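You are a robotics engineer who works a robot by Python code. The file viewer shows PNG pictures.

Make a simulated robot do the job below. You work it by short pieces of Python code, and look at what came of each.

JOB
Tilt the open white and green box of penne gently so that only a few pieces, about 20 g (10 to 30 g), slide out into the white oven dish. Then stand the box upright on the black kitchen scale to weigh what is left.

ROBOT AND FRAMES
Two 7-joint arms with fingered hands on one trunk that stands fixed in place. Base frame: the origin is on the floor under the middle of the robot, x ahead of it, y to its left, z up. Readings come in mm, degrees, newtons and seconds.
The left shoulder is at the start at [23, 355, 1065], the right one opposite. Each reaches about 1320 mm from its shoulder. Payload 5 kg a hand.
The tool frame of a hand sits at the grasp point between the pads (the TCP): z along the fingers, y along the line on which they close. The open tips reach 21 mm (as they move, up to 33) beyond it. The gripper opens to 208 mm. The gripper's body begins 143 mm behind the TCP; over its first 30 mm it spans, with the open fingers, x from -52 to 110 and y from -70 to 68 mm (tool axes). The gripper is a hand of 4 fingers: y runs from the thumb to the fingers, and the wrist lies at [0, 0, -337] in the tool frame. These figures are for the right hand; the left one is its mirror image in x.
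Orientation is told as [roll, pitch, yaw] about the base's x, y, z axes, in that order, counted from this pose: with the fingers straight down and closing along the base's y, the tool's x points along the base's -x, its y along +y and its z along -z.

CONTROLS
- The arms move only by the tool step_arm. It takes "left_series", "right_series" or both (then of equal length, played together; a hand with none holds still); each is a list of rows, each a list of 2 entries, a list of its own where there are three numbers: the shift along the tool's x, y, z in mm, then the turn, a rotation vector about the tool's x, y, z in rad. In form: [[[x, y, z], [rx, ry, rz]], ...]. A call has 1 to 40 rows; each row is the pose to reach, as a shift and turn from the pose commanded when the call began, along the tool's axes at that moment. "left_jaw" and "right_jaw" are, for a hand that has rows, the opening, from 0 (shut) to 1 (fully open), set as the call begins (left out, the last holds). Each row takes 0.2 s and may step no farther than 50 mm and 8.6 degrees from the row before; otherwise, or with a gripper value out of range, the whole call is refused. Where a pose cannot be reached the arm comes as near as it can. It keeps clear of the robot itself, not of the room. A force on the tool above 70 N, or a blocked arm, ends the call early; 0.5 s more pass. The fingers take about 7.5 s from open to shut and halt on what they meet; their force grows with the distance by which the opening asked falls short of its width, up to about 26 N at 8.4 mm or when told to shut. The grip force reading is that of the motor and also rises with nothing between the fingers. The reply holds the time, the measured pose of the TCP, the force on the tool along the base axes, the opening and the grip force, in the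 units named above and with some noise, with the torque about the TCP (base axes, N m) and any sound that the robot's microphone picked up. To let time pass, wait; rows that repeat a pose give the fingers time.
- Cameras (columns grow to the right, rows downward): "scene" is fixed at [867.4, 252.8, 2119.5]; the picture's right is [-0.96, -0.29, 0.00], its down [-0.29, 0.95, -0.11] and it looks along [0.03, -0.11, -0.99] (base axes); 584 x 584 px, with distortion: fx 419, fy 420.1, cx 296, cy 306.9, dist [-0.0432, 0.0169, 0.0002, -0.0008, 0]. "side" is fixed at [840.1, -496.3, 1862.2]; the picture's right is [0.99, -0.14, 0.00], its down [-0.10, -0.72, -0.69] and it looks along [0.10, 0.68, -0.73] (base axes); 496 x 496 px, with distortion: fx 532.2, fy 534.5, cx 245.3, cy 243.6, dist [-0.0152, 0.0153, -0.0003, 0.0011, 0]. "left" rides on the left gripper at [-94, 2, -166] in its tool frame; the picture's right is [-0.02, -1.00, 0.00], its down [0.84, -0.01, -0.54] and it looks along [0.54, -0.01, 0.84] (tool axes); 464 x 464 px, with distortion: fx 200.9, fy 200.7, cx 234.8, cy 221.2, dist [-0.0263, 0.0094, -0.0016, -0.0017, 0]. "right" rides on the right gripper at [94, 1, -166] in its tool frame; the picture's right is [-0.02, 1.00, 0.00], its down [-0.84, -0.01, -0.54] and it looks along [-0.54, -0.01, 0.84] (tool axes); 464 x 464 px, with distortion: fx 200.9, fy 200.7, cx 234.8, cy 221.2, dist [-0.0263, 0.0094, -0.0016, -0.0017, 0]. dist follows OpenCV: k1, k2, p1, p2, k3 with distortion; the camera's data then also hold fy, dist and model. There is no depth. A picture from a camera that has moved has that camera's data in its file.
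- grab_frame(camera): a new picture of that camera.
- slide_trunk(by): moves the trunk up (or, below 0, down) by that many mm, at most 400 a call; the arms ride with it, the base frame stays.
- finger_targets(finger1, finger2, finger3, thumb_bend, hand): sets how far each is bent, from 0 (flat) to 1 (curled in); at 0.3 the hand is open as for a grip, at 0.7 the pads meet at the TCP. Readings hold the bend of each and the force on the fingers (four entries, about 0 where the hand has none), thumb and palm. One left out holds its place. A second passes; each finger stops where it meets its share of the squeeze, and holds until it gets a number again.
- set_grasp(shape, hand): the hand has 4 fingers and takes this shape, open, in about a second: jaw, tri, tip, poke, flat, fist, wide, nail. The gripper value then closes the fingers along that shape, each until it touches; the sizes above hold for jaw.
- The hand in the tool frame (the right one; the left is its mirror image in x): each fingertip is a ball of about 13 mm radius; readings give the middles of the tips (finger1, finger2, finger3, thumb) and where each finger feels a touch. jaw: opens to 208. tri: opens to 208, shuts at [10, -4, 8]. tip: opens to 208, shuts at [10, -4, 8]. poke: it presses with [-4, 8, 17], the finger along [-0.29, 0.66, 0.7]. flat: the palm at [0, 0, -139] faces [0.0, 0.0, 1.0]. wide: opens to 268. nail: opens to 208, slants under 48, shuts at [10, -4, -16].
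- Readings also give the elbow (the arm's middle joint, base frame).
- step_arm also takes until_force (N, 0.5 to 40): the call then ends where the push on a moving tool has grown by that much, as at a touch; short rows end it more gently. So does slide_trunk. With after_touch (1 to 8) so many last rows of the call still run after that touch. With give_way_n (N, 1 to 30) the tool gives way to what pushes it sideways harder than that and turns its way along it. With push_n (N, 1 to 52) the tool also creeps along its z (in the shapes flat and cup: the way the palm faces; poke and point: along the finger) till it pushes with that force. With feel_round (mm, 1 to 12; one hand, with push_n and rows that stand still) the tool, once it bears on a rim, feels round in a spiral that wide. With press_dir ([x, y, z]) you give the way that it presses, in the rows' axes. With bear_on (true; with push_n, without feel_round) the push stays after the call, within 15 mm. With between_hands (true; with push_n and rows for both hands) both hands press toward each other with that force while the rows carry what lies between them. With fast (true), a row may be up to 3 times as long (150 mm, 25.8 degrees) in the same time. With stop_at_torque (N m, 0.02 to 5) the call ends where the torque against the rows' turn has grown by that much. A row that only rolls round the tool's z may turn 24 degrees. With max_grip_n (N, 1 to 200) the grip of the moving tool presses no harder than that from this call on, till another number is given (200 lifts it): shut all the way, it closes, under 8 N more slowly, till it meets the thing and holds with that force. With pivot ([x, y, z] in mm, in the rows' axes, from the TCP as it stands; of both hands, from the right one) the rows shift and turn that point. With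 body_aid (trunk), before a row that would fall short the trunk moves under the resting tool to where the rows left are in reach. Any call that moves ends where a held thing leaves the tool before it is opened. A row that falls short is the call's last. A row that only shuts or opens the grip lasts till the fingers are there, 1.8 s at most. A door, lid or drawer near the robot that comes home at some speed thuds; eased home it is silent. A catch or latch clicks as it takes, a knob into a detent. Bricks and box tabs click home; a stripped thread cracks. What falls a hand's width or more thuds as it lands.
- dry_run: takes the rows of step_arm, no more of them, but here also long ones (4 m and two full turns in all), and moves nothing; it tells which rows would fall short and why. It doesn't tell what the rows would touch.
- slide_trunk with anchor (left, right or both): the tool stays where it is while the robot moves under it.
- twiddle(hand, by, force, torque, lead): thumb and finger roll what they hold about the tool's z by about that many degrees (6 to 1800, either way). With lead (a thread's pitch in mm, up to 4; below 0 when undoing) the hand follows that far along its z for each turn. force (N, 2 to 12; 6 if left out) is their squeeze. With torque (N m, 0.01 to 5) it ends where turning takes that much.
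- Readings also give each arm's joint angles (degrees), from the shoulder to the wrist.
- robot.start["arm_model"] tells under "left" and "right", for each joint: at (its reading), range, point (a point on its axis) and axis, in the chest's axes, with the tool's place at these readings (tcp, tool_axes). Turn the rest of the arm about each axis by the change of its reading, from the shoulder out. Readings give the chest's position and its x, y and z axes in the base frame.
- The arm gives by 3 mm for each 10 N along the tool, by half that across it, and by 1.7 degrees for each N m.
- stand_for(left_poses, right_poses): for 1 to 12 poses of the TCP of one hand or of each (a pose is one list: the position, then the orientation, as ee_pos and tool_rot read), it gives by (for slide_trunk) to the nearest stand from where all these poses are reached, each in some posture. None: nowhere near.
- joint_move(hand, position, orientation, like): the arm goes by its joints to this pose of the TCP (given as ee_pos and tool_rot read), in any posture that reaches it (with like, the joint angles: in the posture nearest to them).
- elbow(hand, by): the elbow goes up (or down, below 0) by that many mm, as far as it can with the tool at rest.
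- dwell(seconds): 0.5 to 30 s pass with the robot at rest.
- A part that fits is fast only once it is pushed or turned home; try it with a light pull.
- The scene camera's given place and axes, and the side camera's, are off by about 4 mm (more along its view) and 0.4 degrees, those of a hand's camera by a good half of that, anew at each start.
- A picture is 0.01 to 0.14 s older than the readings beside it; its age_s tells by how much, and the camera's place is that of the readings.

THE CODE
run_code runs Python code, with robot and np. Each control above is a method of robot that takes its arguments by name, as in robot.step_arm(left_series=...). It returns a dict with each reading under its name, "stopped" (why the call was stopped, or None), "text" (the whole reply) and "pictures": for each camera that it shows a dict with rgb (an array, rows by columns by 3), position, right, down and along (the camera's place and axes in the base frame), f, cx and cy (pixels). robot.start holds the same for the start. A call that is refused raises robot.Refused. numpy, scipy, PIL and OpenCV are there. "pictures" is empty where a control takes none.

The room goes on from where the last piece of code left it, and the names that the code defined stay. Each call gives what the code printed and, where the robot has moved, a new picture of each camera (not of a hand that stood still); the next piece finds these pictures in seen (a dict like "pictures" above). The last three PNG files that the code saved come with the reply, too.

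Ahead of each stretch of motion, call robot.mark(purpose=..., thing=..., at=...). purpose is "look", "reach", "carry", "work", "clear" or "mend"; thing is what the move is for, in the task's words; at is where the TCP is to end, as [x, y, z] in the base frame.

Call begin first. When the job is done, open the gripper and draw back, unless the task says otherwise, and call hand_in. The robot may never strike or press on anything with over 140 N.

Request:
begin()

```text
The code runs in /workdir/runs/start0.
t: 0.0
left_ee_pos: [581.7, 468.9, 1204.0]
left_tool_rot: [0.0, 0.0, 10.6]
left_wrist_force: [0.0, 0.8, 0.8]
left_torque: [0.0, 0.0, -0.02]
left_width: 207.7
left_grasp_force: 0.0
left_shape: jaw
left_bend: [0.3, 0.3, 0.3, 0.3]
left_finger forces: [0.0, 0.0, 0.0, 0.0, 0.0, 0.1]
left_fingertips: [[-29.3, 116.6, 7.8], [29.0, 116.8, 9.0], [28.8, -117.2, 6.9], [-29.2, -117.4, 7.7]]
left_joint angles: [-12.6, 143.2, 31.5, 90.5, -38.4, 95.8, -54.1]
left_elbow: [151.4, 645.6, 1466.4]
right_ee_pos: [648.8, -187.0, 1279.2]
right_tool_rot: [0.0, 0.0, 10.6]
right_wrist_force: [-0.3, -0.3, -0.7]
right_torque: [0.02, -0.01, 0.0]
right_width: 208.1
right_grasp_force: 0.0
right_shape: jaw
right_bend: [0.3, 0.3, 0.3, 0.3]
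right_finger forces: [0.0, 0.0, 0.0, 0.0, 0.0, 0.0]
right_fingertips: [[29.7, 116.6, 8.3], [-29.5, 115.9, 9.0], [-29.0, -116.2, 8.9], [29.4, -117.4, 8.5]]
right_joint angles: [133.9, 21.5, -93.1, 69.0, 124.9, -115.2, -46.2]
right_elbow: [380.6, -509.1, 1393.6]
trunk travel left (down, up): [-443.0, 178.0]
chest position: [4.2, 0.3, 1067.4]
chest axes: [[0.9999, 0.0, -0.0137], [0.0, 1.0, 0.0], [0.0137, 0.0, 0.9999]]
at 0 s; pictures: scene, right, left, side
```

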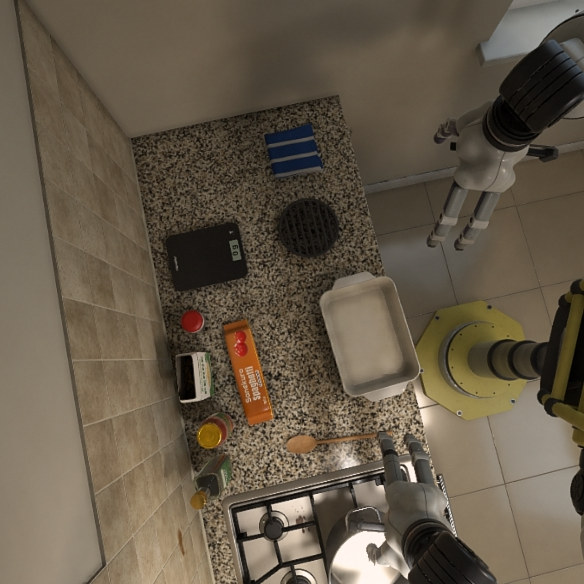

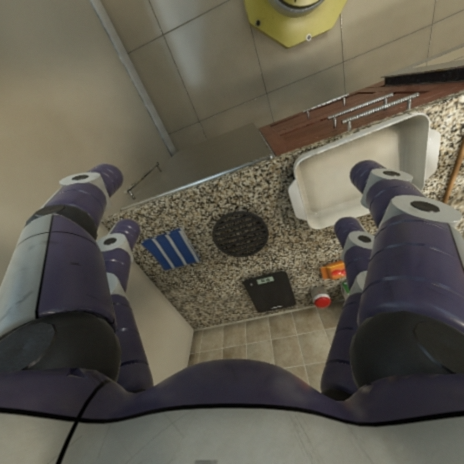

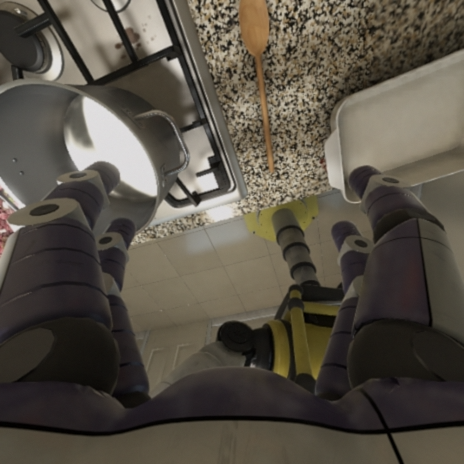

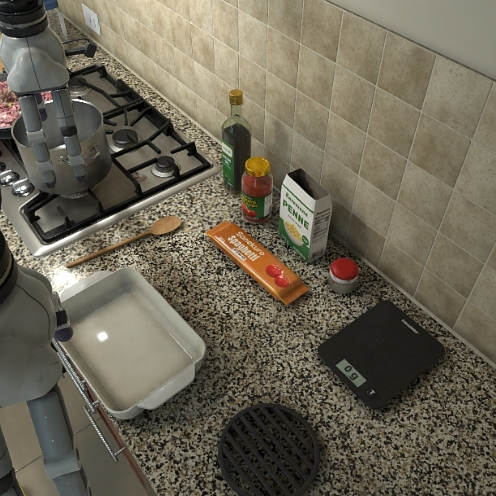

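```python
import numpy as np, cv2, json
from PIL import Image
S=robot.start
print(S.keys())
for k,p in S['pictures'].items():
    print(k,{a:b for a,b in p.items() if a!='rgb'})
print(S['arm_model'])
def crop(p,box,s,name):
    im=Image.fromarray(p['rgb'] if isinstance(p,dict) else p).crop(box)
    im=im.resize((im.width*s,im.height*s),Image.BICUBIC); im.save(name)
crop(S['pictures']['scene'],(150,290,290,470),6,'a.png')
crop(S['pictures']['side'],(220,140,380,310),6,'b.png')
```

```text
dict_keys(['stopped', 'text', 't', 'left_ee_pos', 'left_tool_rot', 'left_wrist_force', 'left_torque', 'left_width', 'left_grasp_force', 'left_shape', 'left_bend', 'left_finger forces', 'left_fingertips', 'left_joint angles', 'left_elbow', 'right_ee_pos', 'right_tool_rot', 'right_wrist_force', 'right_torque', 'right_width', 'right_grasp_force', 'right_shape', 'right_bend', 'right_finger forces', 'right_fingertips', 'right_joint angles', 'right_elbow', 'trunk travel left (down, up)', 'chest position', 'chest axes', 'pictures', 'arm_model'])
scene {'position': array([ 867.4,  252.8, 2119.5]), 'right': array([-0.957 , -0.2902,  0.    ]), 'down': array([-0.2884,  0.9509, -0.112 ]), 'along': array([ 0.0325, -0.1072, -0.9937]), 'f': 419.0, 'cx': 296.0, 'cy': 306.9, 'fy': 420.1, 'dist': array([-0.0432,  0.0169,  0.0002, -0.0008,  0.    ]), 'model': 'radial', 'age_s': 0.042}
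right {'position': array([ 557. , -203.2, 1445.6]), 'right': array([-1.695e-01,  9.855e-01,  9.000e-04]), 'down': array([0.8304, 0.1424, 0.5388]), 'along': array([ 0.5308,  0.0921, -0.8425]), 'f': 200.9, 'cx': 234.8, 'cy': 221.2, 'fy': 200.7, 'dist': array([-0.0263,  0.0094, -0.0016, -0.0017,  0.    ]), 'model': 'radial', 'age_s': 0.028}
left {'position': array([ 674.1,  486.4, 1370.9]), 'right': array([ 1.979e-01, -9.802e-01, -1.000e-04]), 'down': array([-0.8267, -0.167 ,  0.5373]), 'along': array([-0.5267, -0.1062, -0.8434]), 'f': 200.9, 'cx': 234.8, 'cy': 221.2, 'fy': 200.7, 'dist': array([-0.0263,  0.0094, -0.0016, -0.0017,  0.    ]), 'model': 'radial', 'age_s': 0.056}
side {'position': array([ 840.1, -496.3, 1862.2]), 'right': array([ 0.9897, -0.1428,  0.    ]), 'down': array([-0.1037, -0.7184, -0.6879]), 'along': array([ 0.0982,  0.6809, -0.7258]), 'f': 532.2, 'cx': 245.3, 'cy': 243.6, 'fy': 534.5, 'dist': array([-0.0152,  0.0153, -0.0003,  0.0011,  0.    ]), 'model': 'radial', 'age_s': 0.039}
{'left': {'at': [-12.59, 143.18, 31.54, 90.53, -38.39, 95.76, -54.12], 'range': [[-66.0, 170.0], [-23.0, 147.0], [-147.0, 147.0], [2.0, 144.0], [-164.0, 164.0], [-115.0, 115.0], [-172.0, 172.0]], 'point': [[20.0, 268.6, 0.0], [20.0, 355.3, 0.0], [46.7, 446.9, 119.4], [142.4, 645.1, 402.6], [284.5, 603.4, 448.7], [571.9, 467.7, 484.8], [572.6, 467.7, 429.9]], 'axis': [[0.0, -1.0, 0.0], [0.976, 0.0, -0.218], [-0.1745, -0.5992, -0.7813], [0.3992, 0.6823, -0.6125], [-0.8985, 0.4242, -0.113], [0.4264, 0.9045, 0.0058], [-0.0139, 0.0001, 0.9999]], 'slides': [False, False, False, False, False, False, False], 'tcp': [576.5, 467.7, 147.7], 'tool_axes': [[-0.9827, -0.1846, -0.0136], [-0.1845, 0.9828, -0.0027], [0.0139, -0.0001, -0.9999]]}, 'right': {'at': [133.86, 21.53, -93.05, 68.96,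 124.88, -115.17, -46.21], 'range': [[-66.0, 170.0], [-23.0, 147.0], [-147.0, 147.0], [2.0, 144.0], [-164.0, 164.0], [-115.0, 115.0], [-172.0, 172.0]], 'point': [[20.0, -268.6, 0.0], [20.0, -355.3, 0.0], [122.6, -411.4, 98.5], [373.1, -507.8, 336.4], [470.9, -422.3, 421.0], [637.8, -187.1, 559.4], [638.6, -187.1, 504.4]], 'axis': [[0.0, -1.0, 0.0], [0.6928, 0.0, -0.7211], [0.6708, -0.367, 0.6445], [-0.6778, 0.0495, 0.7336], [0.5219, 0.7352, 0.4326], [0.8125, -0.5829, 0.0105], [0.0132, 0.0005, -0.9999]], 'slides': [False, False, False, False, False, False, False], 'tcp': [642.3, -186.9, 222.3], 'tool_axes': [[-0.983, -0.1832, -0.0131], [-0.1832, 0.9831, -0.0019], [0.0132, 0.0005, -0.9999]]}}
at 0 s; pictures: a.png, b.png
```

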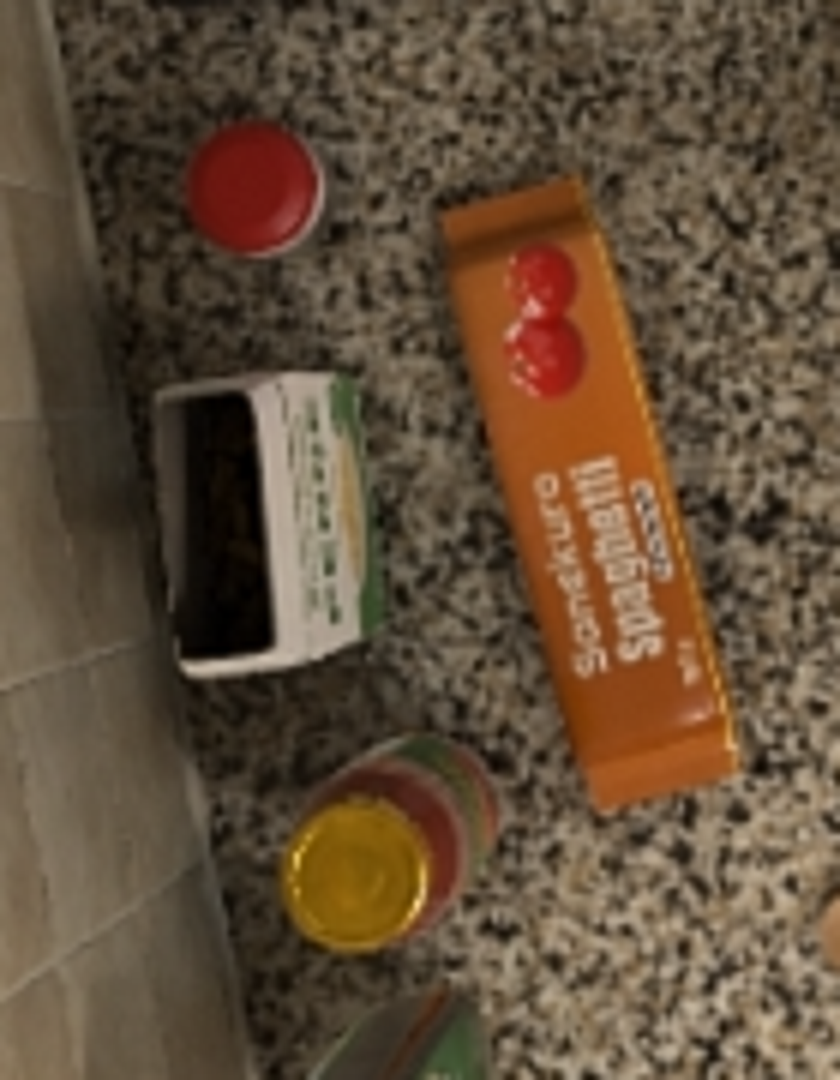

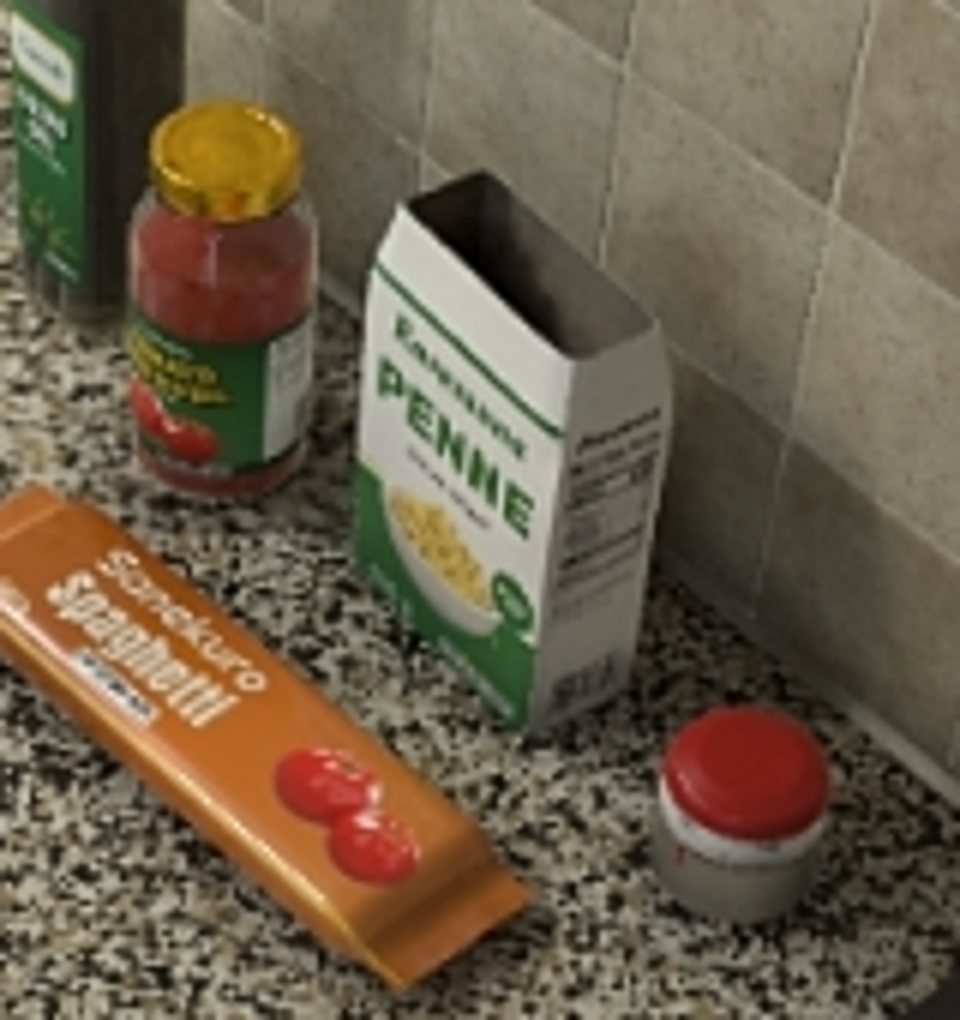

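```python
def grab(cam,n=1):
    ims=[]
    for i in range(n):
        r=robot.grab_frame(camera=cam); p=r['pictures'][cam]; ims.append(p['rgb'].astype(float))
    q=dict(p); q['avg']=np.mean(ims,0); q['rgb']=np.clip(q['avg']+.5,0,255).astype(np.uint8); return q
def Kd(p): return np.array([[p['f'],0,p['cx']],[0,p['fy'],p['cy']],[0,0,1.]]),np.array(p['dist'],float)
def ray(p,uv):
    K,d=Kd(p); x,y=cv2.undistortPoints(np.array([[uv]],float),K,d)[0,0]
    v=x*np.array(p['right'])+y*np.array(p['down'])+np.array(p['along']); return np.array(p['position'],float),v/np.linalg.norm(v)
def onz(p,uv,z):
    o,v=ray(p,uv); return o+v*(z-o[2])/v[2]
def tri(*obs):
    A=np.zeros((3,3));b=np.zeros(3);L=[]
    for p,uv in obs:
        o,v=ray(p,uv);M=np.eye(3)-np.outer(v,v);A+=M;b+=M@o;L.append((o,M))
    X=np.linalg.solve(A,b); return X.round(1),[round(float(np.linalg.norm(M@(X-o))),1) for o,M in L]
def proj(p,X):
    X=np.atleast_2d(np.array(X,float)); R=np.array([p['right'],p['down'],p['along']]); Y=(X-p['position'])@R.T
    K,d=Kd(p); return cv2.projectPoints(Y,np.zeros(3),np.zeros(3),K,d)[0][:,0]
sc0=grab('scene',8); sd0=grab('side',8); r0=grab('right',8)
def crop(p,box,s,name,gamma=1.0,pts=None):
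    a=p['avg'] if isinstance(p,dict) and 'avg' in p else (p['rgb'] if isinstance(p,dict) else p)
    a=(255*(np.clip(a.astype(float),0,255)/255)**gamma).astype(np.float32)[box[1]:box[3],box[0]:box[2]]
    a=np.clip(cv2.resize(a,None,fx=s,fy=s,interpolation=cv2.INTER_CUBIC),0,255).astype(np.uint8).copy()
    if pts is not None:
        for u,v in pts: cv2.circle(a,(int((u+.5-box[0])*s),int((v+.5-box[1])*s)),3,(255,0,255),-1)
    Image.fromarray(a).save(name)
def uc(box,s,x,y): return (box[0]+x/s-.5,box[1]+y/s-.5)
A=(150,290);B=(220,140)
for n,a,b in [('top front right',(252,388),(574,361)),('top back right',(158,398),(657,322)),('top front left',(275,652),(402,205)),('top back left',(181,661),(484,169)),('bot front right',(355,376),(527,735)),('bot front left',(383,630),(355,570)),('salt',(252,187),(748,768)),('jar',(355,876),(226,143))]:
    print(n,tri((sc0,uc(A,6,*a)),(sd0,uc(B,6,*b))))
crop(sc0,(165,340,225,415),14,'a.png',0.45)
crop(sc0,(150,200,440,420),4,'b.png',0.8)
crop(sd0,(30,250,460,440),3,'c.png',0.8)
```

```text
top front right (array([1110.1,  326.5, 1098.7]), [0.0, 0.0])
top back right (array([1144.6,  341.4, 1099.9]), [0.4, 0.4])
top front left (array([1067.9,  423.8, 1096.4]), [0.9, 0.9])
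top back left (array([1102.4,  438. , 1098.5]), [0.9, 0.9])
bot front right (array([1109.3,  320.6,  905. ]), [1.0, 1.0])
bot front left (array([1061.1,  432.7,  892.7]), [1.1, 1.1])
salt (array([1172.7,  248.8,  956.3]), [0.4, 0.4])
jar (array([1013.9,  504.2, 1069.5]), [0.8, 0.8])
at 0 s; pictures: a.png, b.png, c.png
```

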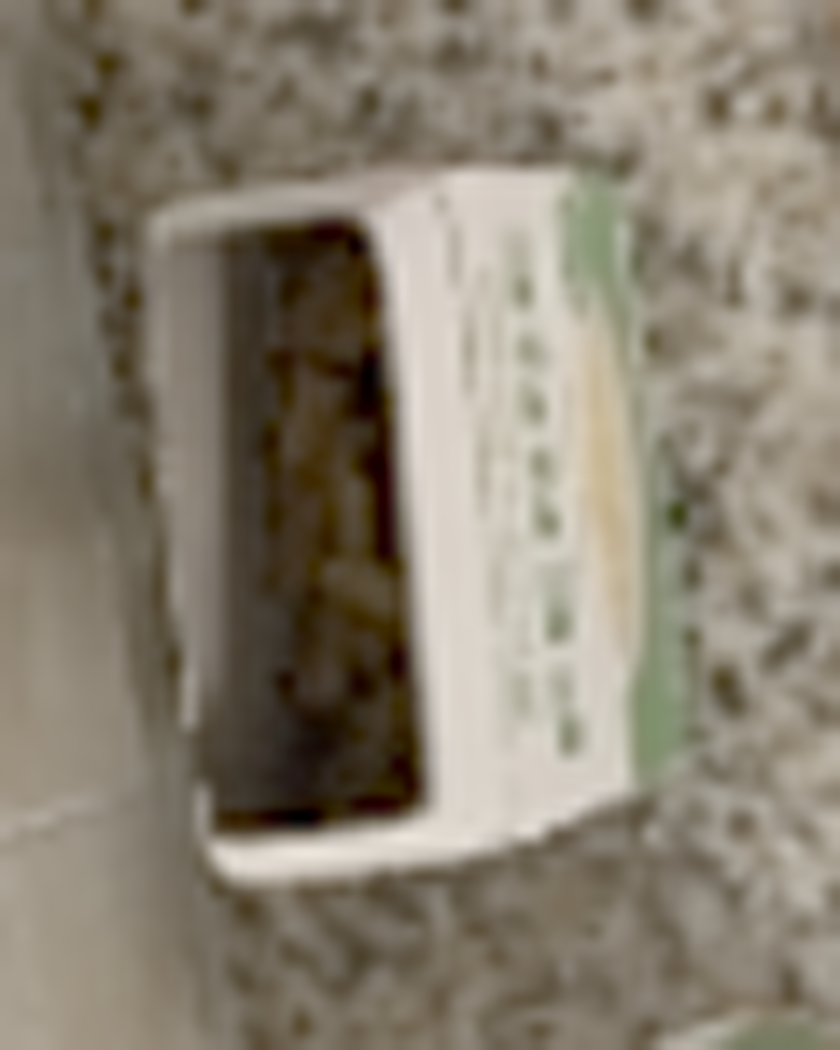

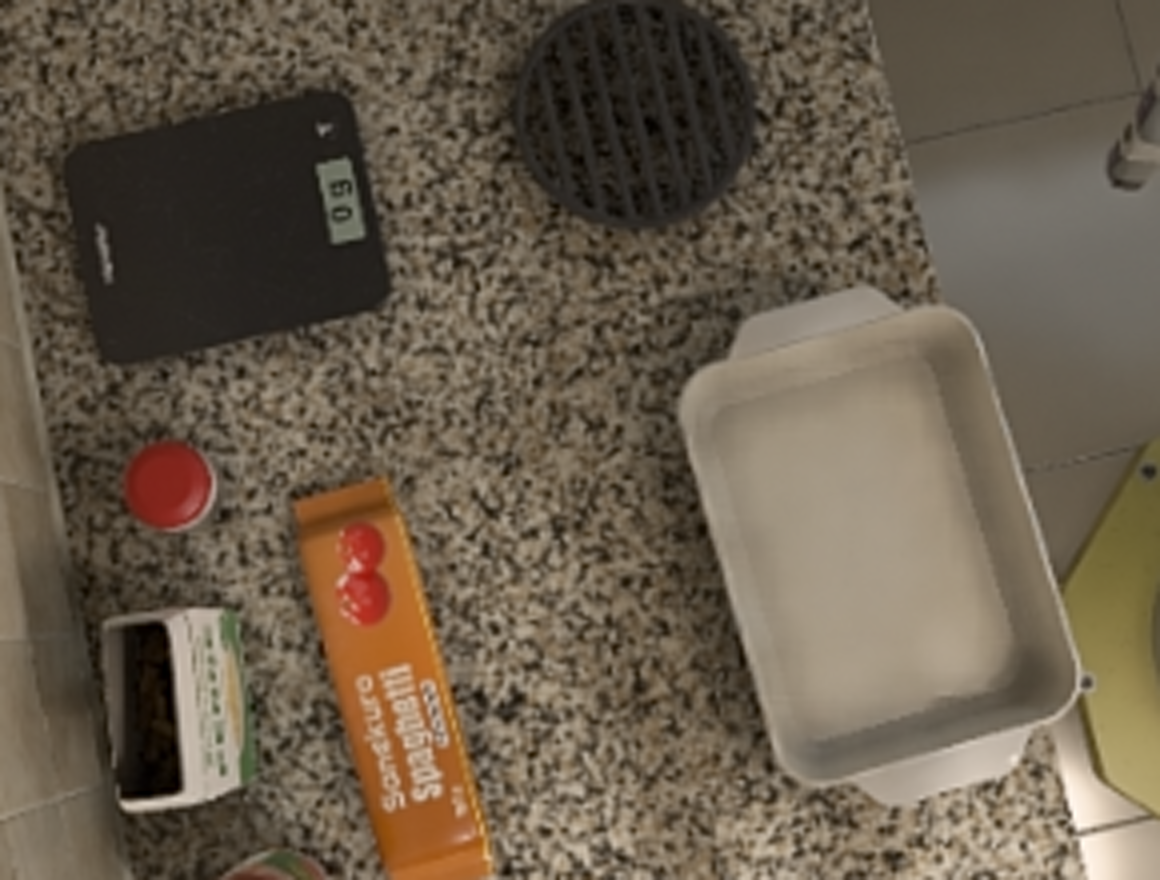

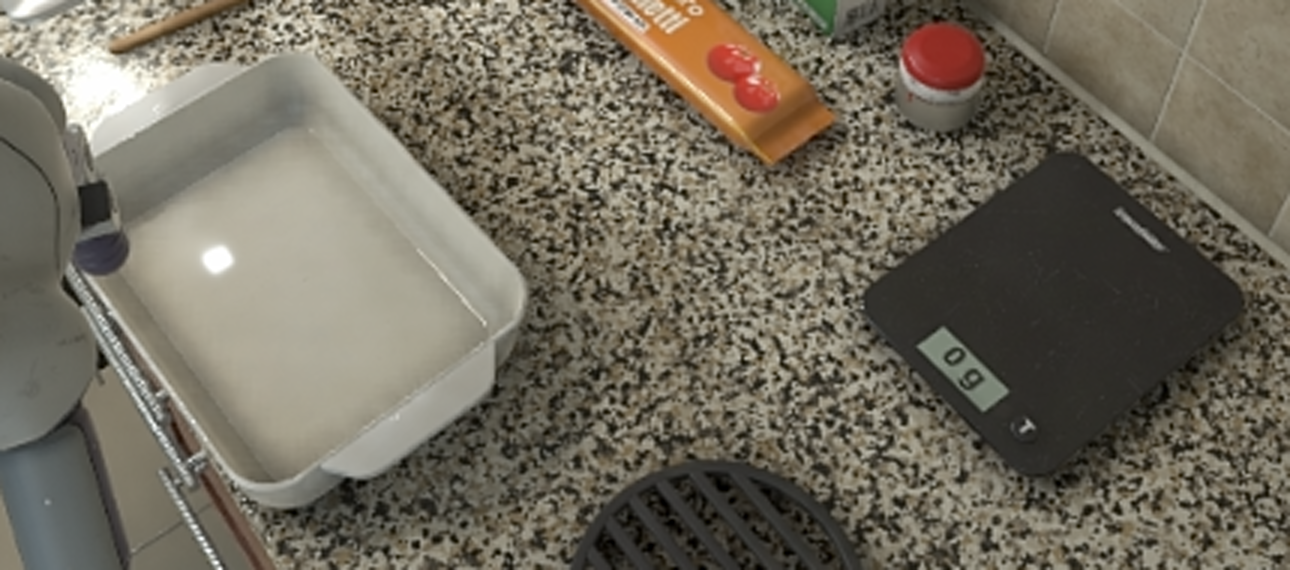

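```python
A=(150,200);B=(30,250)
for n,a,b in [('disp1',(316,165),(1009,393)),('disp2',(349,158),(985,412)),('disp3',(365,238),(917,347)),('disp4',(332,245),(942,326)),('T',(326,129),(1025,427)),('logo',(104,254),(1141,230)),('spag1',(386,478),(772,164)),('spag2',(293,501),(836,118)),('handle far',(741,322),(493,386)),('handle near',(866,285),(368,479)),('handle root',(729,357),(495,340))]:
    print(n,tri((sc0,uc(A,4,*a)),(sd0,uc(B,3,*b))))
# counter height by rectified correlation
def rect(p,z,xr,yr,res=2,gray=False):
    xs=np.arange(xr[1],xr[0],-res);ys=np.arange(yr[1],yr[0],-res)
    X,Y=np.meshgrid(xs,ys,indexing='ij');P=np.stack([X.ravel(),Y.ravel(),np.full(X.size,z)],1)
    uv=proj(p,P).astype(np.float32).reshape(*X.shape,2)
    a=p['avg'] if 'avg' in p else p['rgb']
    o=cv2.remap(a.astype(np.float32),uv[...,0],uv[...,1],cv2.INTER_CUBIC)
    return o.mean(2) if gray else o
for xr,yr in [((860,980),(130,260)),((820,900),(300,420)),((1030,1130),(190,230))]:
  print([ (z,round(np.corrcoef(rect(sc0,z,xr,yr,1,True).ravel(),rect(sd0,z,xr,yr,1,True).ravel())[0,1],2)) for z in range(886,916,2)])
for n,a,z in [('sc1',(62,150),918),('sc2',(345,86),918),('sc3',(393,304),918),('sc4',(105,368),918),('d1',(673,380),957),('d2',(963,293),957),('d3',(1090,708),957),('d4',(785,796),957),('wall1',(12,265),900),('wall2',(70,560),900),('wall3',(130,870),900)]:
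    print(n,onz(sc0,uc(A,4,*a),z).round())
im=np.clip(rect(sc0,900,(500,1400),(-300,800),1),0,255).astype(np.uint8).copy()
for x in range(500,1401,100): cv2.line(im,(0,1400-x),(1100,1400-x),(0,255,255),1);cv2.putText(im,str(x),(0,1400-x),0,.5,(255,255,0))
for y in range(-300,801,100): cv2.line(im,(800-y,0),(800-y,900),(0,255,255),1);cv2.putText(im,str(y),(800-y,12),0,.5,(255,255,0))
Image.fromarray(im).save('a.png')
crop(sd0,(270,160,340,270),10,'b.png',0.8)
```

```text
disp1 (array([1153.4,   -7.3,  911.9]), [1.6, 1.6])
disp2 (array([1132.2,  -19.2,  913.5]), [0.6, 0.6])
disp3 (array([1101.9,   34.6,  912.4]), [1.5, 1.5])
disp4 (array([1122.8,   47. ,  914. ]), [1.8, 1.8])
T (array([1154.4,  -34.5,  916.2]), [0.9, 0.9])
logo (array([1282.5,  101.8,  915.3]), [0.5, 0.5])
spag1 (array([1034.1,  198.2,  913.4]), [0.8, 0.8])
spag2 (array([1091.9,  233.7,  913.5]), [2.1, 2.1])
handle far (array([819.5,  22.4, 953.8]), [3.5, 3.5])
handle near (array([740.7, -29.2, 953.2]), [4.8, 4.8])
handle root (array([822.2,  50.2, 962.1]), [2.2, 2.2])
[(886, np.float64(0.07)), (888, np.float64(0.05)), (890, np.float64(0.04)), (892, np.float64(0.06)), (894, np.float64(0.11)), (896, np.float64(0.19)), (898, np.float64(0.24)), (900, np.float64(0.23)), (902, np.float64(0.17)), (904, np.float64(0.1)), (906, np.float64(0.08)), (908, np.float64(0.09)), (910, np.float64(0.1)), (912, np.float64(0.1)), (914, np.float64(0.08))]
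[(886, np.float64(0.06)), (888, np.float64(0.06)), (890, np.float64(0.06)), (892, np.float64(0.06)), (894, np.float64(0.07)), (896, np.float64(0.1)), (898, np.float64(0.18)), (900, np.float64(0.25)), (902, np.float64(0.26)), (904, np.float64(0.2)), (906, np.float64(0.11)), (908, np.float64(0.05)), (910, np.float64(0.05)), (912, np.float64(0.07)), (914, np.float64(0.1))]
[(886, np.float64(0.18)), (888, np.float64(0.18)), (890, np.float64(0.16)), (892, np.float64(0.19)), (894, np.float64(0.28)), (896, np.float64(0.41)), (898, np.float64(0.48)), (900, np.float64(0.47)), (902, np.float64(0.41)), (904, np.float64(0.37)), (906, np.float64(0.36)), (908, np.float64(0.37)), (910, np.float64(0.36)), (912, np.float64(0.34)), (914, np.float64(0.33))]
sc1 [1337.   37.  918.]
sc2 [1151.  -69.  918.]
sc3 [1068.   76.  918.]
sc4 [1254.  182.  918.]
d1 [857.  76. 957.]
d2 [679. -43. 957.]
d3 [517. 211. 957.]
d4 [702. 328. 957.]
wall1 [1352.  127.  900.]
wall2 [1239.  322.  900.]
wall3 [1127.  518.  900.]
at 0 s; pictures: a.png, b.png
```

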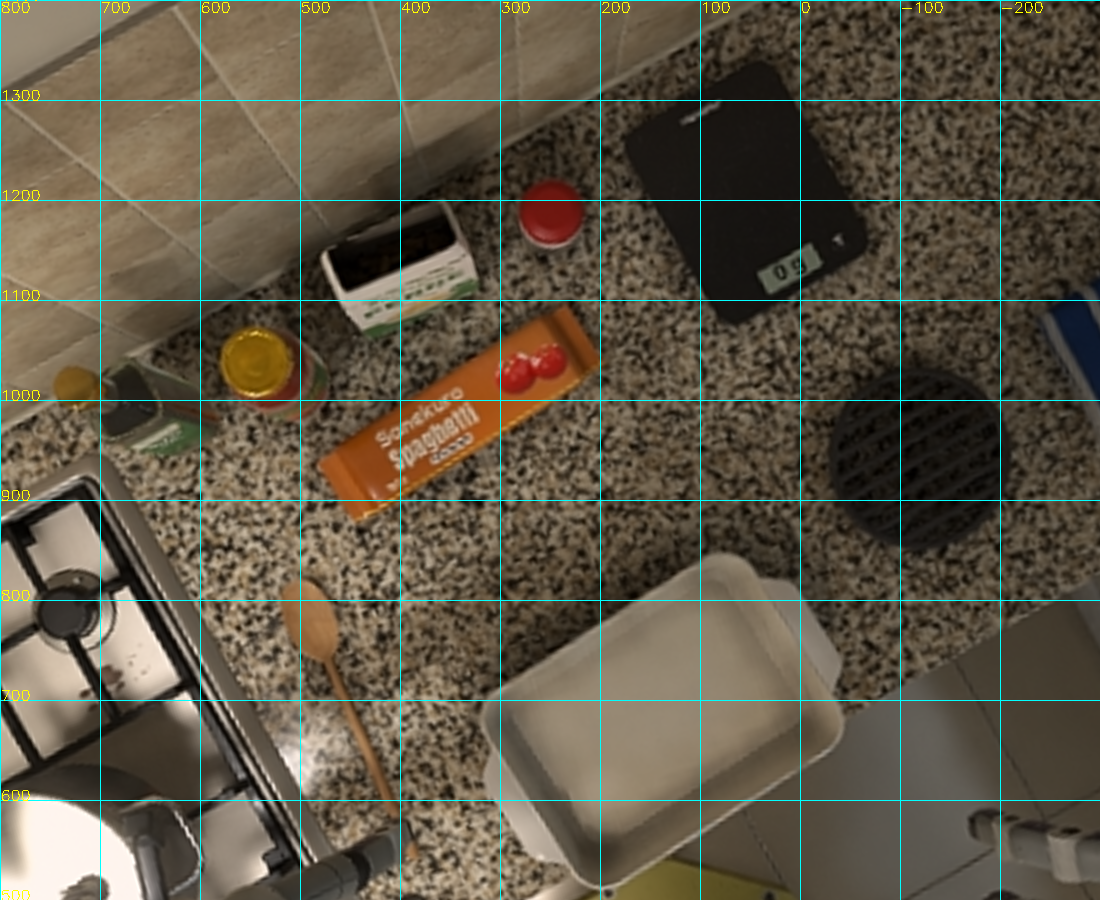

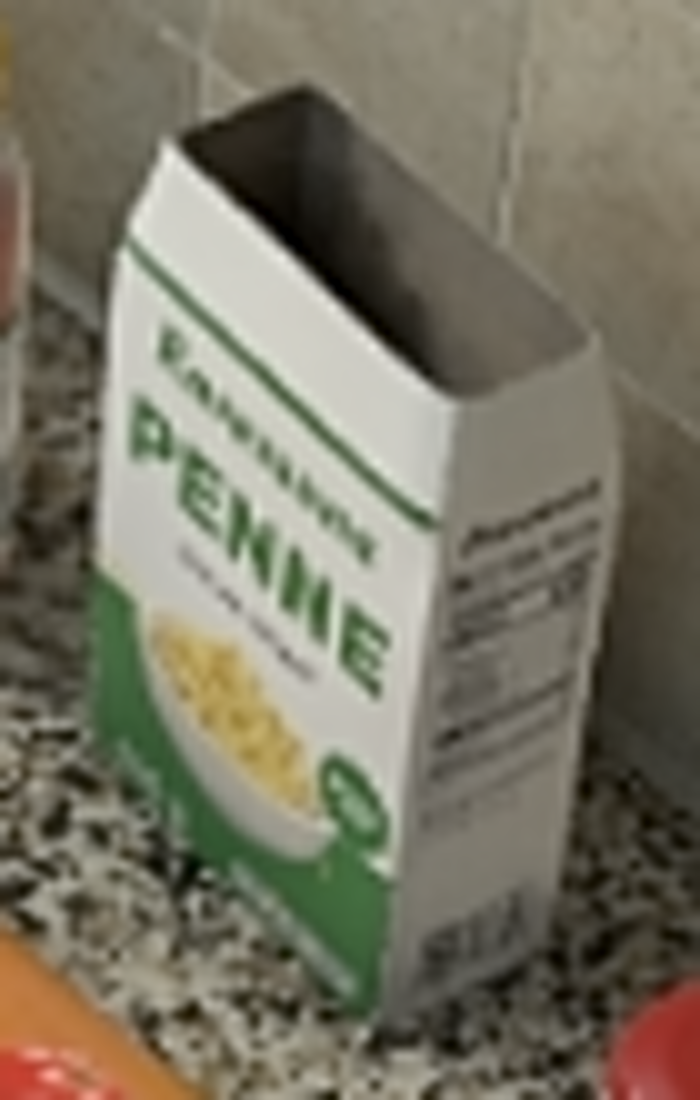

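```python
from scipy.optimize import least_squares
from scipy.spatial.transform import Rotation as Ro, Slerp
r=robot.grab_frame(camera='left'); print(r.keys()); print(r['text'])
# box fit
def bpts(q):
    cx,cy,yaw,W,D,H,w2,d2,hs=q; a=np.radians(yaw); n=np.array([np.cos(a),np.sin(a),0]); w=np.array([-np.sin(a),np.cos(a),0]); c=np.array([cx,cy,900.]); Z=np.array([0,0,1.])
    P={}
    for nm,sn,sw in [('fr',-1,-1),('br',1,-1),('fl',-1,1),('bl',1,1)]:
        P['t'+nm]=c+sn*n*d2/2+sw*w*w2/2+Z*H; P['b'+nm]=c+sn*n*D/2+sw*w*W/2; P['s'+nm]=P['b'+nm]+Z*hs
    return P
oS={'tfr':(456,402),'tbr':(598,337),'tfl':(168,137),'tbl':(309,81),'bfr':(377,1028),'bfl':(90,750),'bbr':(548,958),'sfr':(441,530),'sfl':(122,236),'sbr':(622,440)}
oC={'tfr':(368,212),'tbr':(150,238),'tfl':(430,818),'tbl':(205,840),'bfr':(620,172),'bfl':(685,770)}
def res(q):
    P=bpts(q);o=[]
    for k,v in oS.items(): o+=list(proj(sd0,P[k])[0]-uc((270,160),10,*v))
    for k,v in oC.items(): o+=list(proj(sc0,P[k])[0]-uc((165,340),14,*v))
    return o
f=least_squares(res,[1106,382,23,120,50,198,106,38,165]); print(f.x.round(1),np.round(f.fun,1)); qbox=f.x
cam=dict(position=np.array([94,1,-166.]),right=[-.02,1,0],down=[-.84,-.01,-.54],along=[-.54,-.01,.84],f=200.9,fy=200.7,cx=234.8,cy=221.2,dist=r0['dist'])
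for uv in [(82,178),(388,175),(422,207),(20,345),(445,340),(108,178),(366,175)]:
    o,v=ray(cam,uv); print(uv,[(o+v*(x-o[0])/v[0]).round() for x in (29,43,48)])
crop(sc0,(400,20,584,270),5,'a.png',0.7)
crop(sd0,(0,0,130,210),5,'b.png',0.8)
```

```text
dict_keys(['stopped', 'text', 'taken', 'pictures'])
taken
[1107.2  384.4   24.5  118.6   50.5  196.7  104.5   38.9  167.2] [ 0.2 -0.1  0.2 -0.1  0.6  0.2  0.2  0.   0.2  1.2  0.5 -0.7 -0.4 -0.3
  0.3  0.   0.6 -0.4  0.3  0.5  0.2  0.3 -0.1  0.6  0.4  0.4  0.5  0.9
  0.8  0.4  0.7 -1.1]
(82, 178) [array([  29., -146.,   15.]), array([  43., -114.,  -24.]), array([  48., -103.,  -38.])]
(388, 175) [array([ 29., 140.,   8.]), array([ 43., 110., -29.]), array([ 48.,  99., -43.])]
(422, 207) [array([ 29., 124., -52.]), array([ 43.,  97., -76.]), array([ 48.,  88., -85.])]
(20, 345) [array([  29.,  -67., -135.]), array([  43.,  -53., -142.]), array([  48.,  -47., -144.])]
(445, 340) [array([  29.,   65., -135.]), array([  43.,   51., -142.]), array([  48.,   46., -144.])]
(108, 178) [array([  29., -120.,   14.]), array([ 43., -94., -25.]), array([ 48., -84., -39.])]
(366, 175) [array([ 29., 120.,   9.]), array([ 43.,  94., -29.]), array([ 48.,  85., -42.])]
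at 0 s; pictures: a.png, b.png
```

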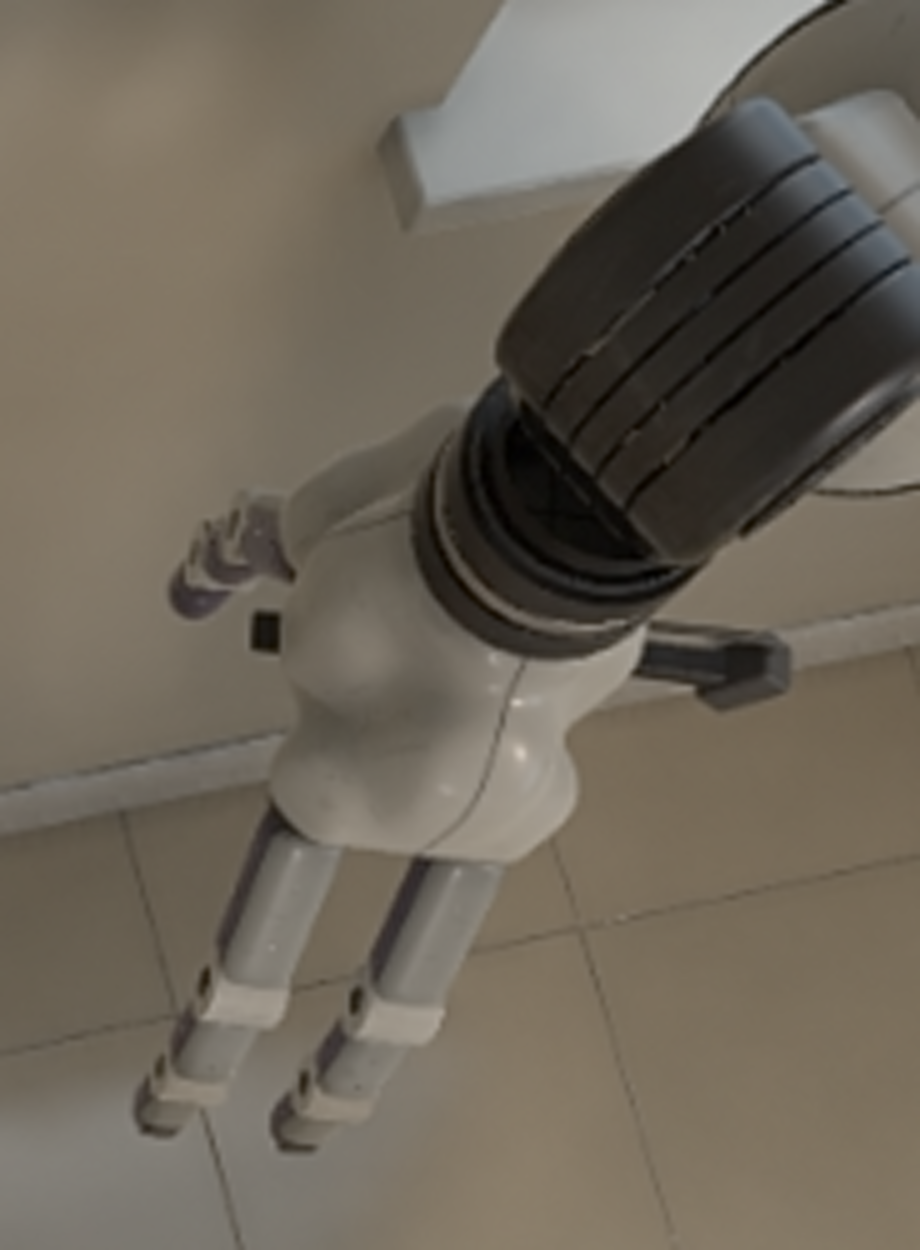

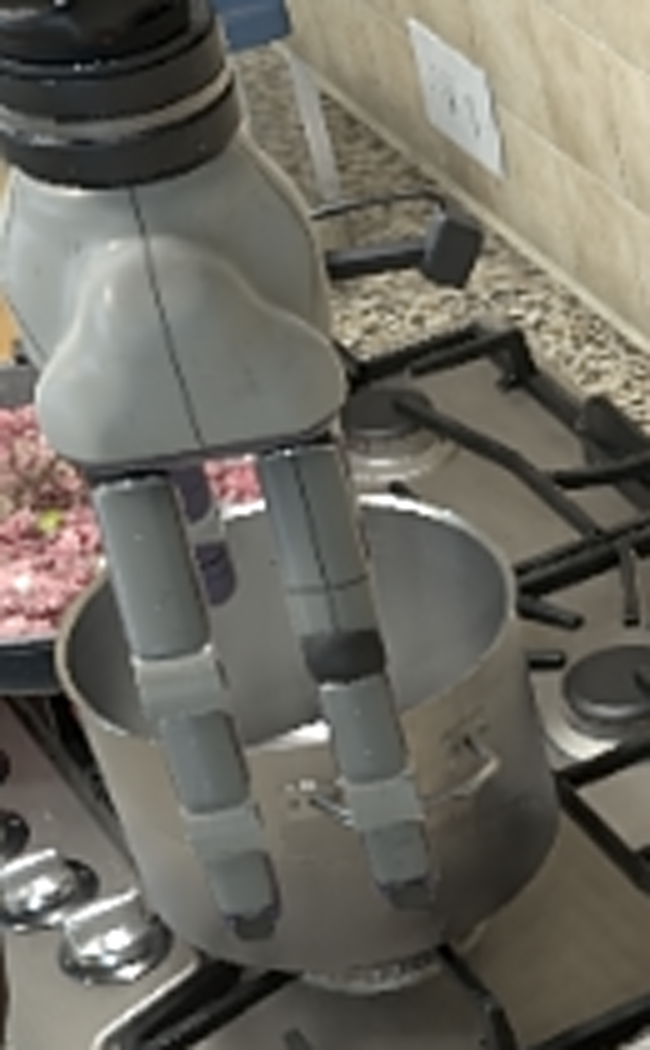

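```python
R0=np.diag([-1.,1,-1])
def Rt(rpy): return Ro.from_euler('xyz',rpy,degrees=True).as_matrix()@R0
def rpy(R): return Ro.from_matrix(R@R0).as_euler('xyz',degrees=True)
cur=(np.array(S['left_ee_pos'],float),Rt(S['left_tool_rot']))
def rows(poses,base=None):
    p0,Rb=base or cur
    return [[(Rb.T@(p-p0)).tolist(),Ro.from_matrix(Rb.T@R).as_rotvec().tolist()] for p,R in poses]
def Rbox(yaw,tilt=0): return (Ro.from_euler('z',yaw,degrees=True)*Ro.from_euler('x',tilt,degrees=True)).as_matrix()   # box axes: n,w,b ; +tilt -> mouth to the right
Rbt=Rt([0,-70,0]); pbt=np.array([0,0,95.])-19*Rbt[:,2]
def tool_from_box(pt_box,pt_world,Rb): return (np.array(pt_world,float)+Rb@(pbt-np.array(pt_box,float)),Rb@Rbt)
LIP=np.array([0,-52,197.])
G=tool_from_box([0,0,0],[1107,384,900],Rbox(24.5)); PG=(G[0]-130*G[1][:,2],G[1])
plan=[PG,G,(G[0]+[0,0,60],G[1]),tool_from_box([0,0,0],[900,300,1010],Rbox(20))]+[tool_from_box(LIP,[684,158+dy,z],Rbox(14,t)) for t,z,dy in [(40,1130,10),(80,1040,0),(100,1005,0),(125,1010,0),(80,1040,0),(30,1140,0)]]+[tool_from_box([0,0,0],[1000,100,1000],Rbox(14)),tool_from_box([0,0,0],[1212,62,914],Rbox(14))]
for p,R in plan: print(p.round(),rpy(R).round(),(p-337*R[:,2]).round())
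r=robot.dry_run(left_series=rows(plan)); print(r['text'])
```

```text
[ 980.  326. 1046.] [ -0. -70.  25.] [ 691.  195. 1161.]
[1091.  377. 1001.] [ -0. -70.  25.] [ 803.  245. 1117.]
[1091.  377. 1061.] [ -0. -70.  25.] [ 803.  245. 1177.]
[ 883.  294. 1111.] [  0. -70.  20.] [ 586.  186. 1227.]
[ 642.  262. 1090.] [ 68. -46. -46.] [ 353.  113. 1179.]
[ 642.  254. 1075.] [ 87.  -9. -56.] [ 362.   67. 1095.]
[ 646.  236. 1073.] [ 93.   9. -56.] [ 366.   49. 1053.]
[ 655.  201. 1107.] [103.  33. -52.] [ 371.   32. 1041.]
[ 642.  254. 1075.] [ 87.  -9. -56.] [ 362.   67. 1095.]
[ 644.  244. 1083.] [ 59. -54. -40.] [ 351.  111. 1183.]
[ 983.   96. 1101.] [ -0. -70.  14.] [ 675.   19. 1217.]
[1195.   58. 1015.] [ -0. -70.  14.] [ 887.  -19. 1131.]
left hand would fall short: row 1, 2, 3, 4, 5, 6, 7, 8, 9, 10, 11, 12 (row 1: joint 1, 2 at its end (1 is at the shoulder); short by 16.0 mm and 2.0 degrees; another posture of the arm reaches the last pose; with body_aid the robot looks for a place from which the rows are in reach)
left fingertips at the last pose, as now bent (base frame): [[1184.0, 175.0, 1042.0], [1165.0, 170.0, 987.0], [1221.0, -57.0, 987.0], [1241.0, -53.0, 1042.0]]
at 0 s; pictures: scene, side
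```

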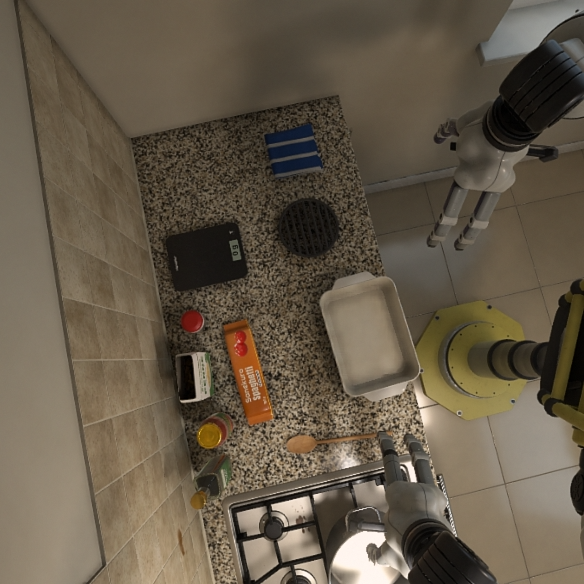

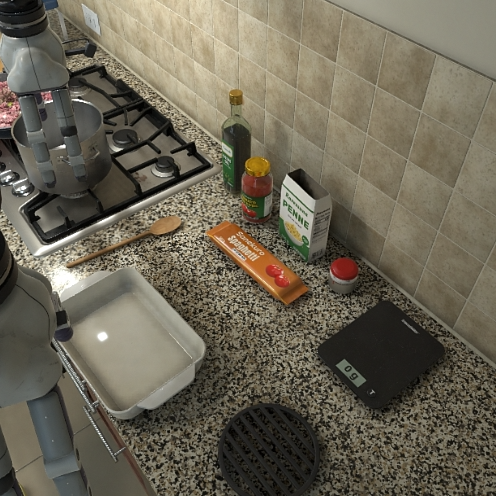

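```python
AM=S['arm_model']['left']; ch_p=np.array(S['chest position']); ch_R=np.array(S['chest axes']).T
q_at=np.array(AM['at']); qlim=np.array(AM['range']); JP=np.array(AM['point']); JA=np.array(AM['axis']); JA/=np.linalg.norm(JA,axis=1)[:,None]
TA=np.array(AM['tool_axes']).T; u,_,vt=np.linalg.svd(TA); TA=u@vt
def fk(q):
    R=np.eye(3);t=np.zeros(3);pts=[]
    for i in range(7):
        pts.append(ch_R@(R@JP[i]+t)+ch_p)
        Ri=cv2.Rodrigues(JA[i]*np.radians(q[i]-q_at[i]))[0]; t=t+R@(JP[i]-Ri@JP[i]); R=R@Ri
    return ch_R@(R@np.array(AM['tcp'])+t)+ch_p, ch_R@R@TA, np.array(pts)
def ik(P,q0,w=0.02,ez=None):
    def rs(q):
        p,R,pts=fk(q); o=[p-P[0],300*cv2.Rodrigues(R@P[1].T)[0].ravel(),w*(q-q0)]
        if ez is not None:o.append([0.05*(pts[3][2]-ez)])
        return np.concatenate(o)
    f=least_squares(rs,np.clip(q0,qlim[:,0]+1,qlim[:,1]-1),bounds=(qlim[:,0],qlim[:,1]),max_nfev=60,diff_step=1e-3); return f.x,np.linalg.norm(f.fun[:6])
q0=np.array(S['left_joint angles']); print(fk(q0)[0],rpy(fk(q0)[1]))
rng=np.random.default_rng(0); sols=[]
for i in range(40):
    q,e=ik(PG,rng.uniform(qlim[:,0],qlim[:,1]),0.001,ez=rng.choice([1150,1250,1350,1450]))
    if e<1: sols.append(q)
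for q in sorted(sols,key=lambda q:np.abs(q-q0).sum()): print(q.round(),fk(q)[2][3].round(),np.abs(q-q0).sum().round())
```

```text
[ 582.65924838  468.4320927  1207.09915233] [ 0.04009996  0.02802962 10.7018112 ]
[ 102.   34.  -94.   99. -151.   90.   -1.] [ 462.  606. 1150.] 530.0
[ 130.   23. -133.   99. -131.   72.   22.] [ 414.  526. 1350.] 629.0
[ 138.   13. -147.   99. -124.   61.   31.] [ 387.  452. 1413.] 673.0
[ 138.   13. -147.   99. -124.   61.   31.] [ 387.  452. 1413.] 673.0
[ 130.   23. -133.   99.   49.  -72. -158.] [ 414.  526. 1350.] 795.0
[ 138.   13. -147.   99.   56.  -61. -149.] [ 387.  453. 1413.] 814.0
[ 138.   13. -147.   99.   56.  -61. -149.] [ 387.  453. 1413.] 814.0
[ 93.  33. -82.  99.  23. -94. 172.] [ 470.  605. 1088.] 814.0
[ 93.  33. -82.  99.  23. -94. 172.] [ 470.  605. 1090.] 815.0
at 0 s; pictures: none, as the robot has not moved
```

```python
for qg in [np.array([102,34,-94,99,-151,90,-1.]),np.array([130,23,-133,99,-131,72,22.]),np.array([138,13,-147,99,-124,61,31.])]:
    print(qg)
    for s in np.linspace(0,1,9):
        p,R,pts=fk(q0+(qg-q0)*s); print('  ',p.round(),R[:,2].round(2),pts[3].round(),pts[5].round())
def pl(P): return list(map(float,P[0]))+list(map(float,rpy(P[1])))
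Fz=np.diag([-1.,-1,1])
for nm,pp in [('cam below',plan),('cam above',[(p,R@Fz) for p,R in plan])]:
    try:
        r=robot.stand_for(right_poses=[pl(P) for P in pp]); print(nm,r['text'])
        r=robot.dry_run(right_series=rows(pp,(np.array(S['right_ee_pos']),Rt(S['right_tool_rot'])))); print(r['text'])
    except robot.Refused as e: print(e)
print(robot.stand_for(left_poses=[pl(P) for P in plan])['text'])
```

```text
[ 102.   34.  -94.   99. -151.   90.   -1.]
   [ 583.  468. 1207.] [-0.  0. -1.] [ 152.  645. 1468.] [ 583.  468. 1544.]
   [ 550.  691. 1188.] [ 0.13  0.04 -0.99] [  55.  742. 1400.] [ 506.  679. 1522.]
   [ 513.  843. 1092.] [ 0.17  0.05 -0.98] [1.000e+00 8.140e+02 1.292e+03] [ 454.  828. 1423.]
   [521. 904. 957.] [ 0.17  0.04 -0.98] [   7.  856. 1170.] [ 462.  889. 1288.]
   [589. 879. 839.] [ 0.18  0.07 -0.98] [  69.  865. 1066.] [ 529.  857. 1170.]
   [701. 790. 781.] [ 0.23  0.15 -0.96] [ 172.  841. 1005.] [ 623.  741. 1105.]
   [826. 661. 803.] [ 0.38  0.27 -0.88] [ 290.  787. 1001.] [ 697.  569. 1101.]
   [929. 506. 901.] [ 0.62  0.38 -0.69] [ 394.  708. 1055.] [ 721.  376. 1132.]
   [ 981.  335. 1051.] [ 0.85  0.4  -0.33] [ 459.  610. 1151.] [ 693.  200. 1164.]
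[ 130.   23. -133.   99. -131.   72.   22.]
   [ 583.  468. 1207.] [-0.  0. -1.] [ 152.  645. 1468.] [ 583.  468. 1544.]
   [ 543.  705. 1178.] [ 0.16 -0.03 -0.99] [  36.  752. 1390.] [ 491.  716. 1510.]
   [ 513.  839. 1049.] [ 0.22 -0.1  -0.97] [ -16.  827. 1261.] [ 440.  872. 1376.]
   [551. 846. 889.] [ 0.22 -0.17 -0.96] [  14.  863. 1129.] [ 477.  903. 1212.]
   [648. 750. 776.] [ 0.21 -0.18 -0.96] [ 113.  858. 1039.] [ 579.  812. 1100.]
   [760. 608. 743.] [ 0.24 -0.09 -0.97] [ 243.  815. 1024.] [ 678.  639. 1069.]
   [857. 472. 785.] [ 0.39  0.09 -0.92] [ 360.  741. 1087.] [ 725.  442. 1094.]
   [931. 379. 888.] [ 0.63  0.29 -0.72] [ 423.  642. 1208.] [ 718.  282. 1130.]
   [ 980.  334. 1052.] [ 0.85  0.4  -0.34] [ 412.  530. 1351.] [ 693.  199. 1166.]
[ 138.   13. -147.   99. -124.   61.   31.]
   [ 583.  468. 1207.] [-0.  0. -1.] [ 152.  645. 1468.] [ 583.  468. 1544.]
   [ 545.  710. 1167.] [ 0.17 -0.07 -0.98] [  31.  759. 1380.] [ 487.  734. 1499.]
   [ 527.  830. 1019.] [ 0.24 -0.17 -0.95] [ -13.  835. 1239.] [ 444.  888. 1341.]
   [583. 800. 851.] [ 0.24 -0.27 -0.93] [  34.  865. 1101.] [ 501.  893. 1164.]
   [688. 662. 746.] [ 0.21 -0.3  -0.93] [ 153.  848. 1021.] [ 616.  764. 1059.]
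   [787. 490. 725.] [ 0.24 -0.2  -0.95] [ 295.  788. 1030.] [ 707.  559. 1045.]
   [862. 358. 765.] [ 0.39  0.   -0.92] [ 403.  694. 1123.] [ 731.  358. 1076.]
   [927. 304. 862.] [ 0.64  0.23 -0.73] [ 438.  578. 1267.] [ 711.  227. 1110.]
   [ 980.  324. 1046.] [ 0.85  0.39 -0.34] [ 387.  451. 1414.] [ 692.  193. 1162.]
cam below by: None
right hand would fall short: row 2, 3, 4 (row 2: the arm would meet the robot's body; short by 86.0 mm and 0.0 degrees; another posture of the arm reaches the last pose; with body_aid the robot looks for a place from which the rows are in reach)
right fingertips at the last pose, as now bent (base frame): [[1165.0, 170.0, 985.0], [1185.0, 174.0, 1039.0], [1241.0, -51.0, 1039.0], [1221.0, -57.0, 985.0]]
cam above by: None
right hand would fall short: row 1, 2, 3, 4, 5, 6 (row 1: the arm would meet the robot's body; short by 106.0 mm and 27.0 degrees; another posture of the arm reaches the last pose; with body_aid the robot looks for a place from which the rows are in reach)
right fingertips at the last pose, as now bent (base frame): [[1241.0, -51.0, 1039.0], [1221.0, -55.0, 985.0], [1165.0, 170.0, 985.0], [1183.0, 175.0, 1040.0]]
by: None
at 0 s; pictures: scene, side
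```

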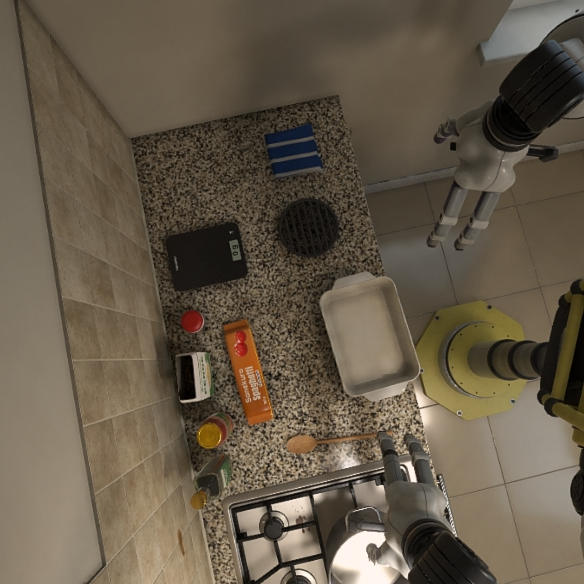

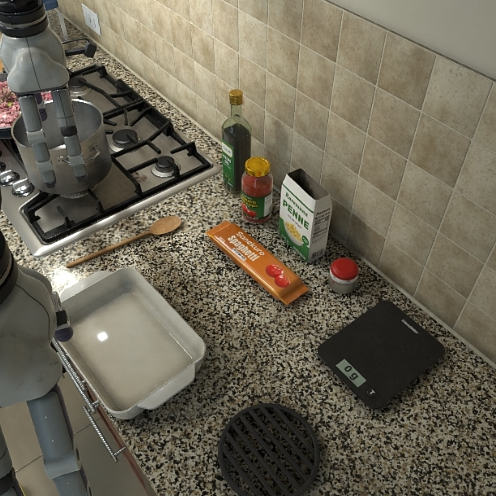

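```python
for i,P in enumerate(plan):
    print(i,P[0].round(),'L',robot.stand_for(left_poses=[pl(P)])['text'],'| R below',robot.stand_for(right_poses=[pl(P)])['text'],'| R above',robot.stand_for(right_poses=[pl((P[0],P[1]@Fz))])['text'])
```

```text
0 [ 980.  326. 1046.] L by: 0.0 | R below by: 0.0 | R above by: 0.0
1 [1091.  377. 1001.] L by: 0.0 | R below by: None | R above by: None
2 [1091.  377. 1061.] L by: 0.0 | R below by: None | R above by: None
3 [ 883.  294. 1111.] L by: 0.0 | R below by: 100.0 | R above by: 100.0
4 [ 642.  262. 1090.] L by: 0.0 | R below by: 0.0 | R above by: 0.0
5 [ 642.  254. 1075.] L by: 0.0 | R below by: 0.0 | R above by: 0.0
6 [ 646.  236. 1073.] L by: 0.0 | R below by: 0.0 | R above by: 0.0
7 [ 655.  201. 1107.] L by: 0.0 | R below by: 0.0 | R above by: 0.0
8 [ 642.  254. 1075.] L by: 0.0 | R below by: 0.0 | R above by: 0.0
9 [ 644.  244. 1083.] L by: -100.0 | R below by: 0.0 | R above by: 0.0
10 [ 983.   96. 1101.] L by: 0.0 | R below by: 0.0 | R above by: 0.0
11 [1195.   58. 1015.] L by: None | R below by: 0.0 | R above by: 0.0
at 0 s; pictures: scene, side
```

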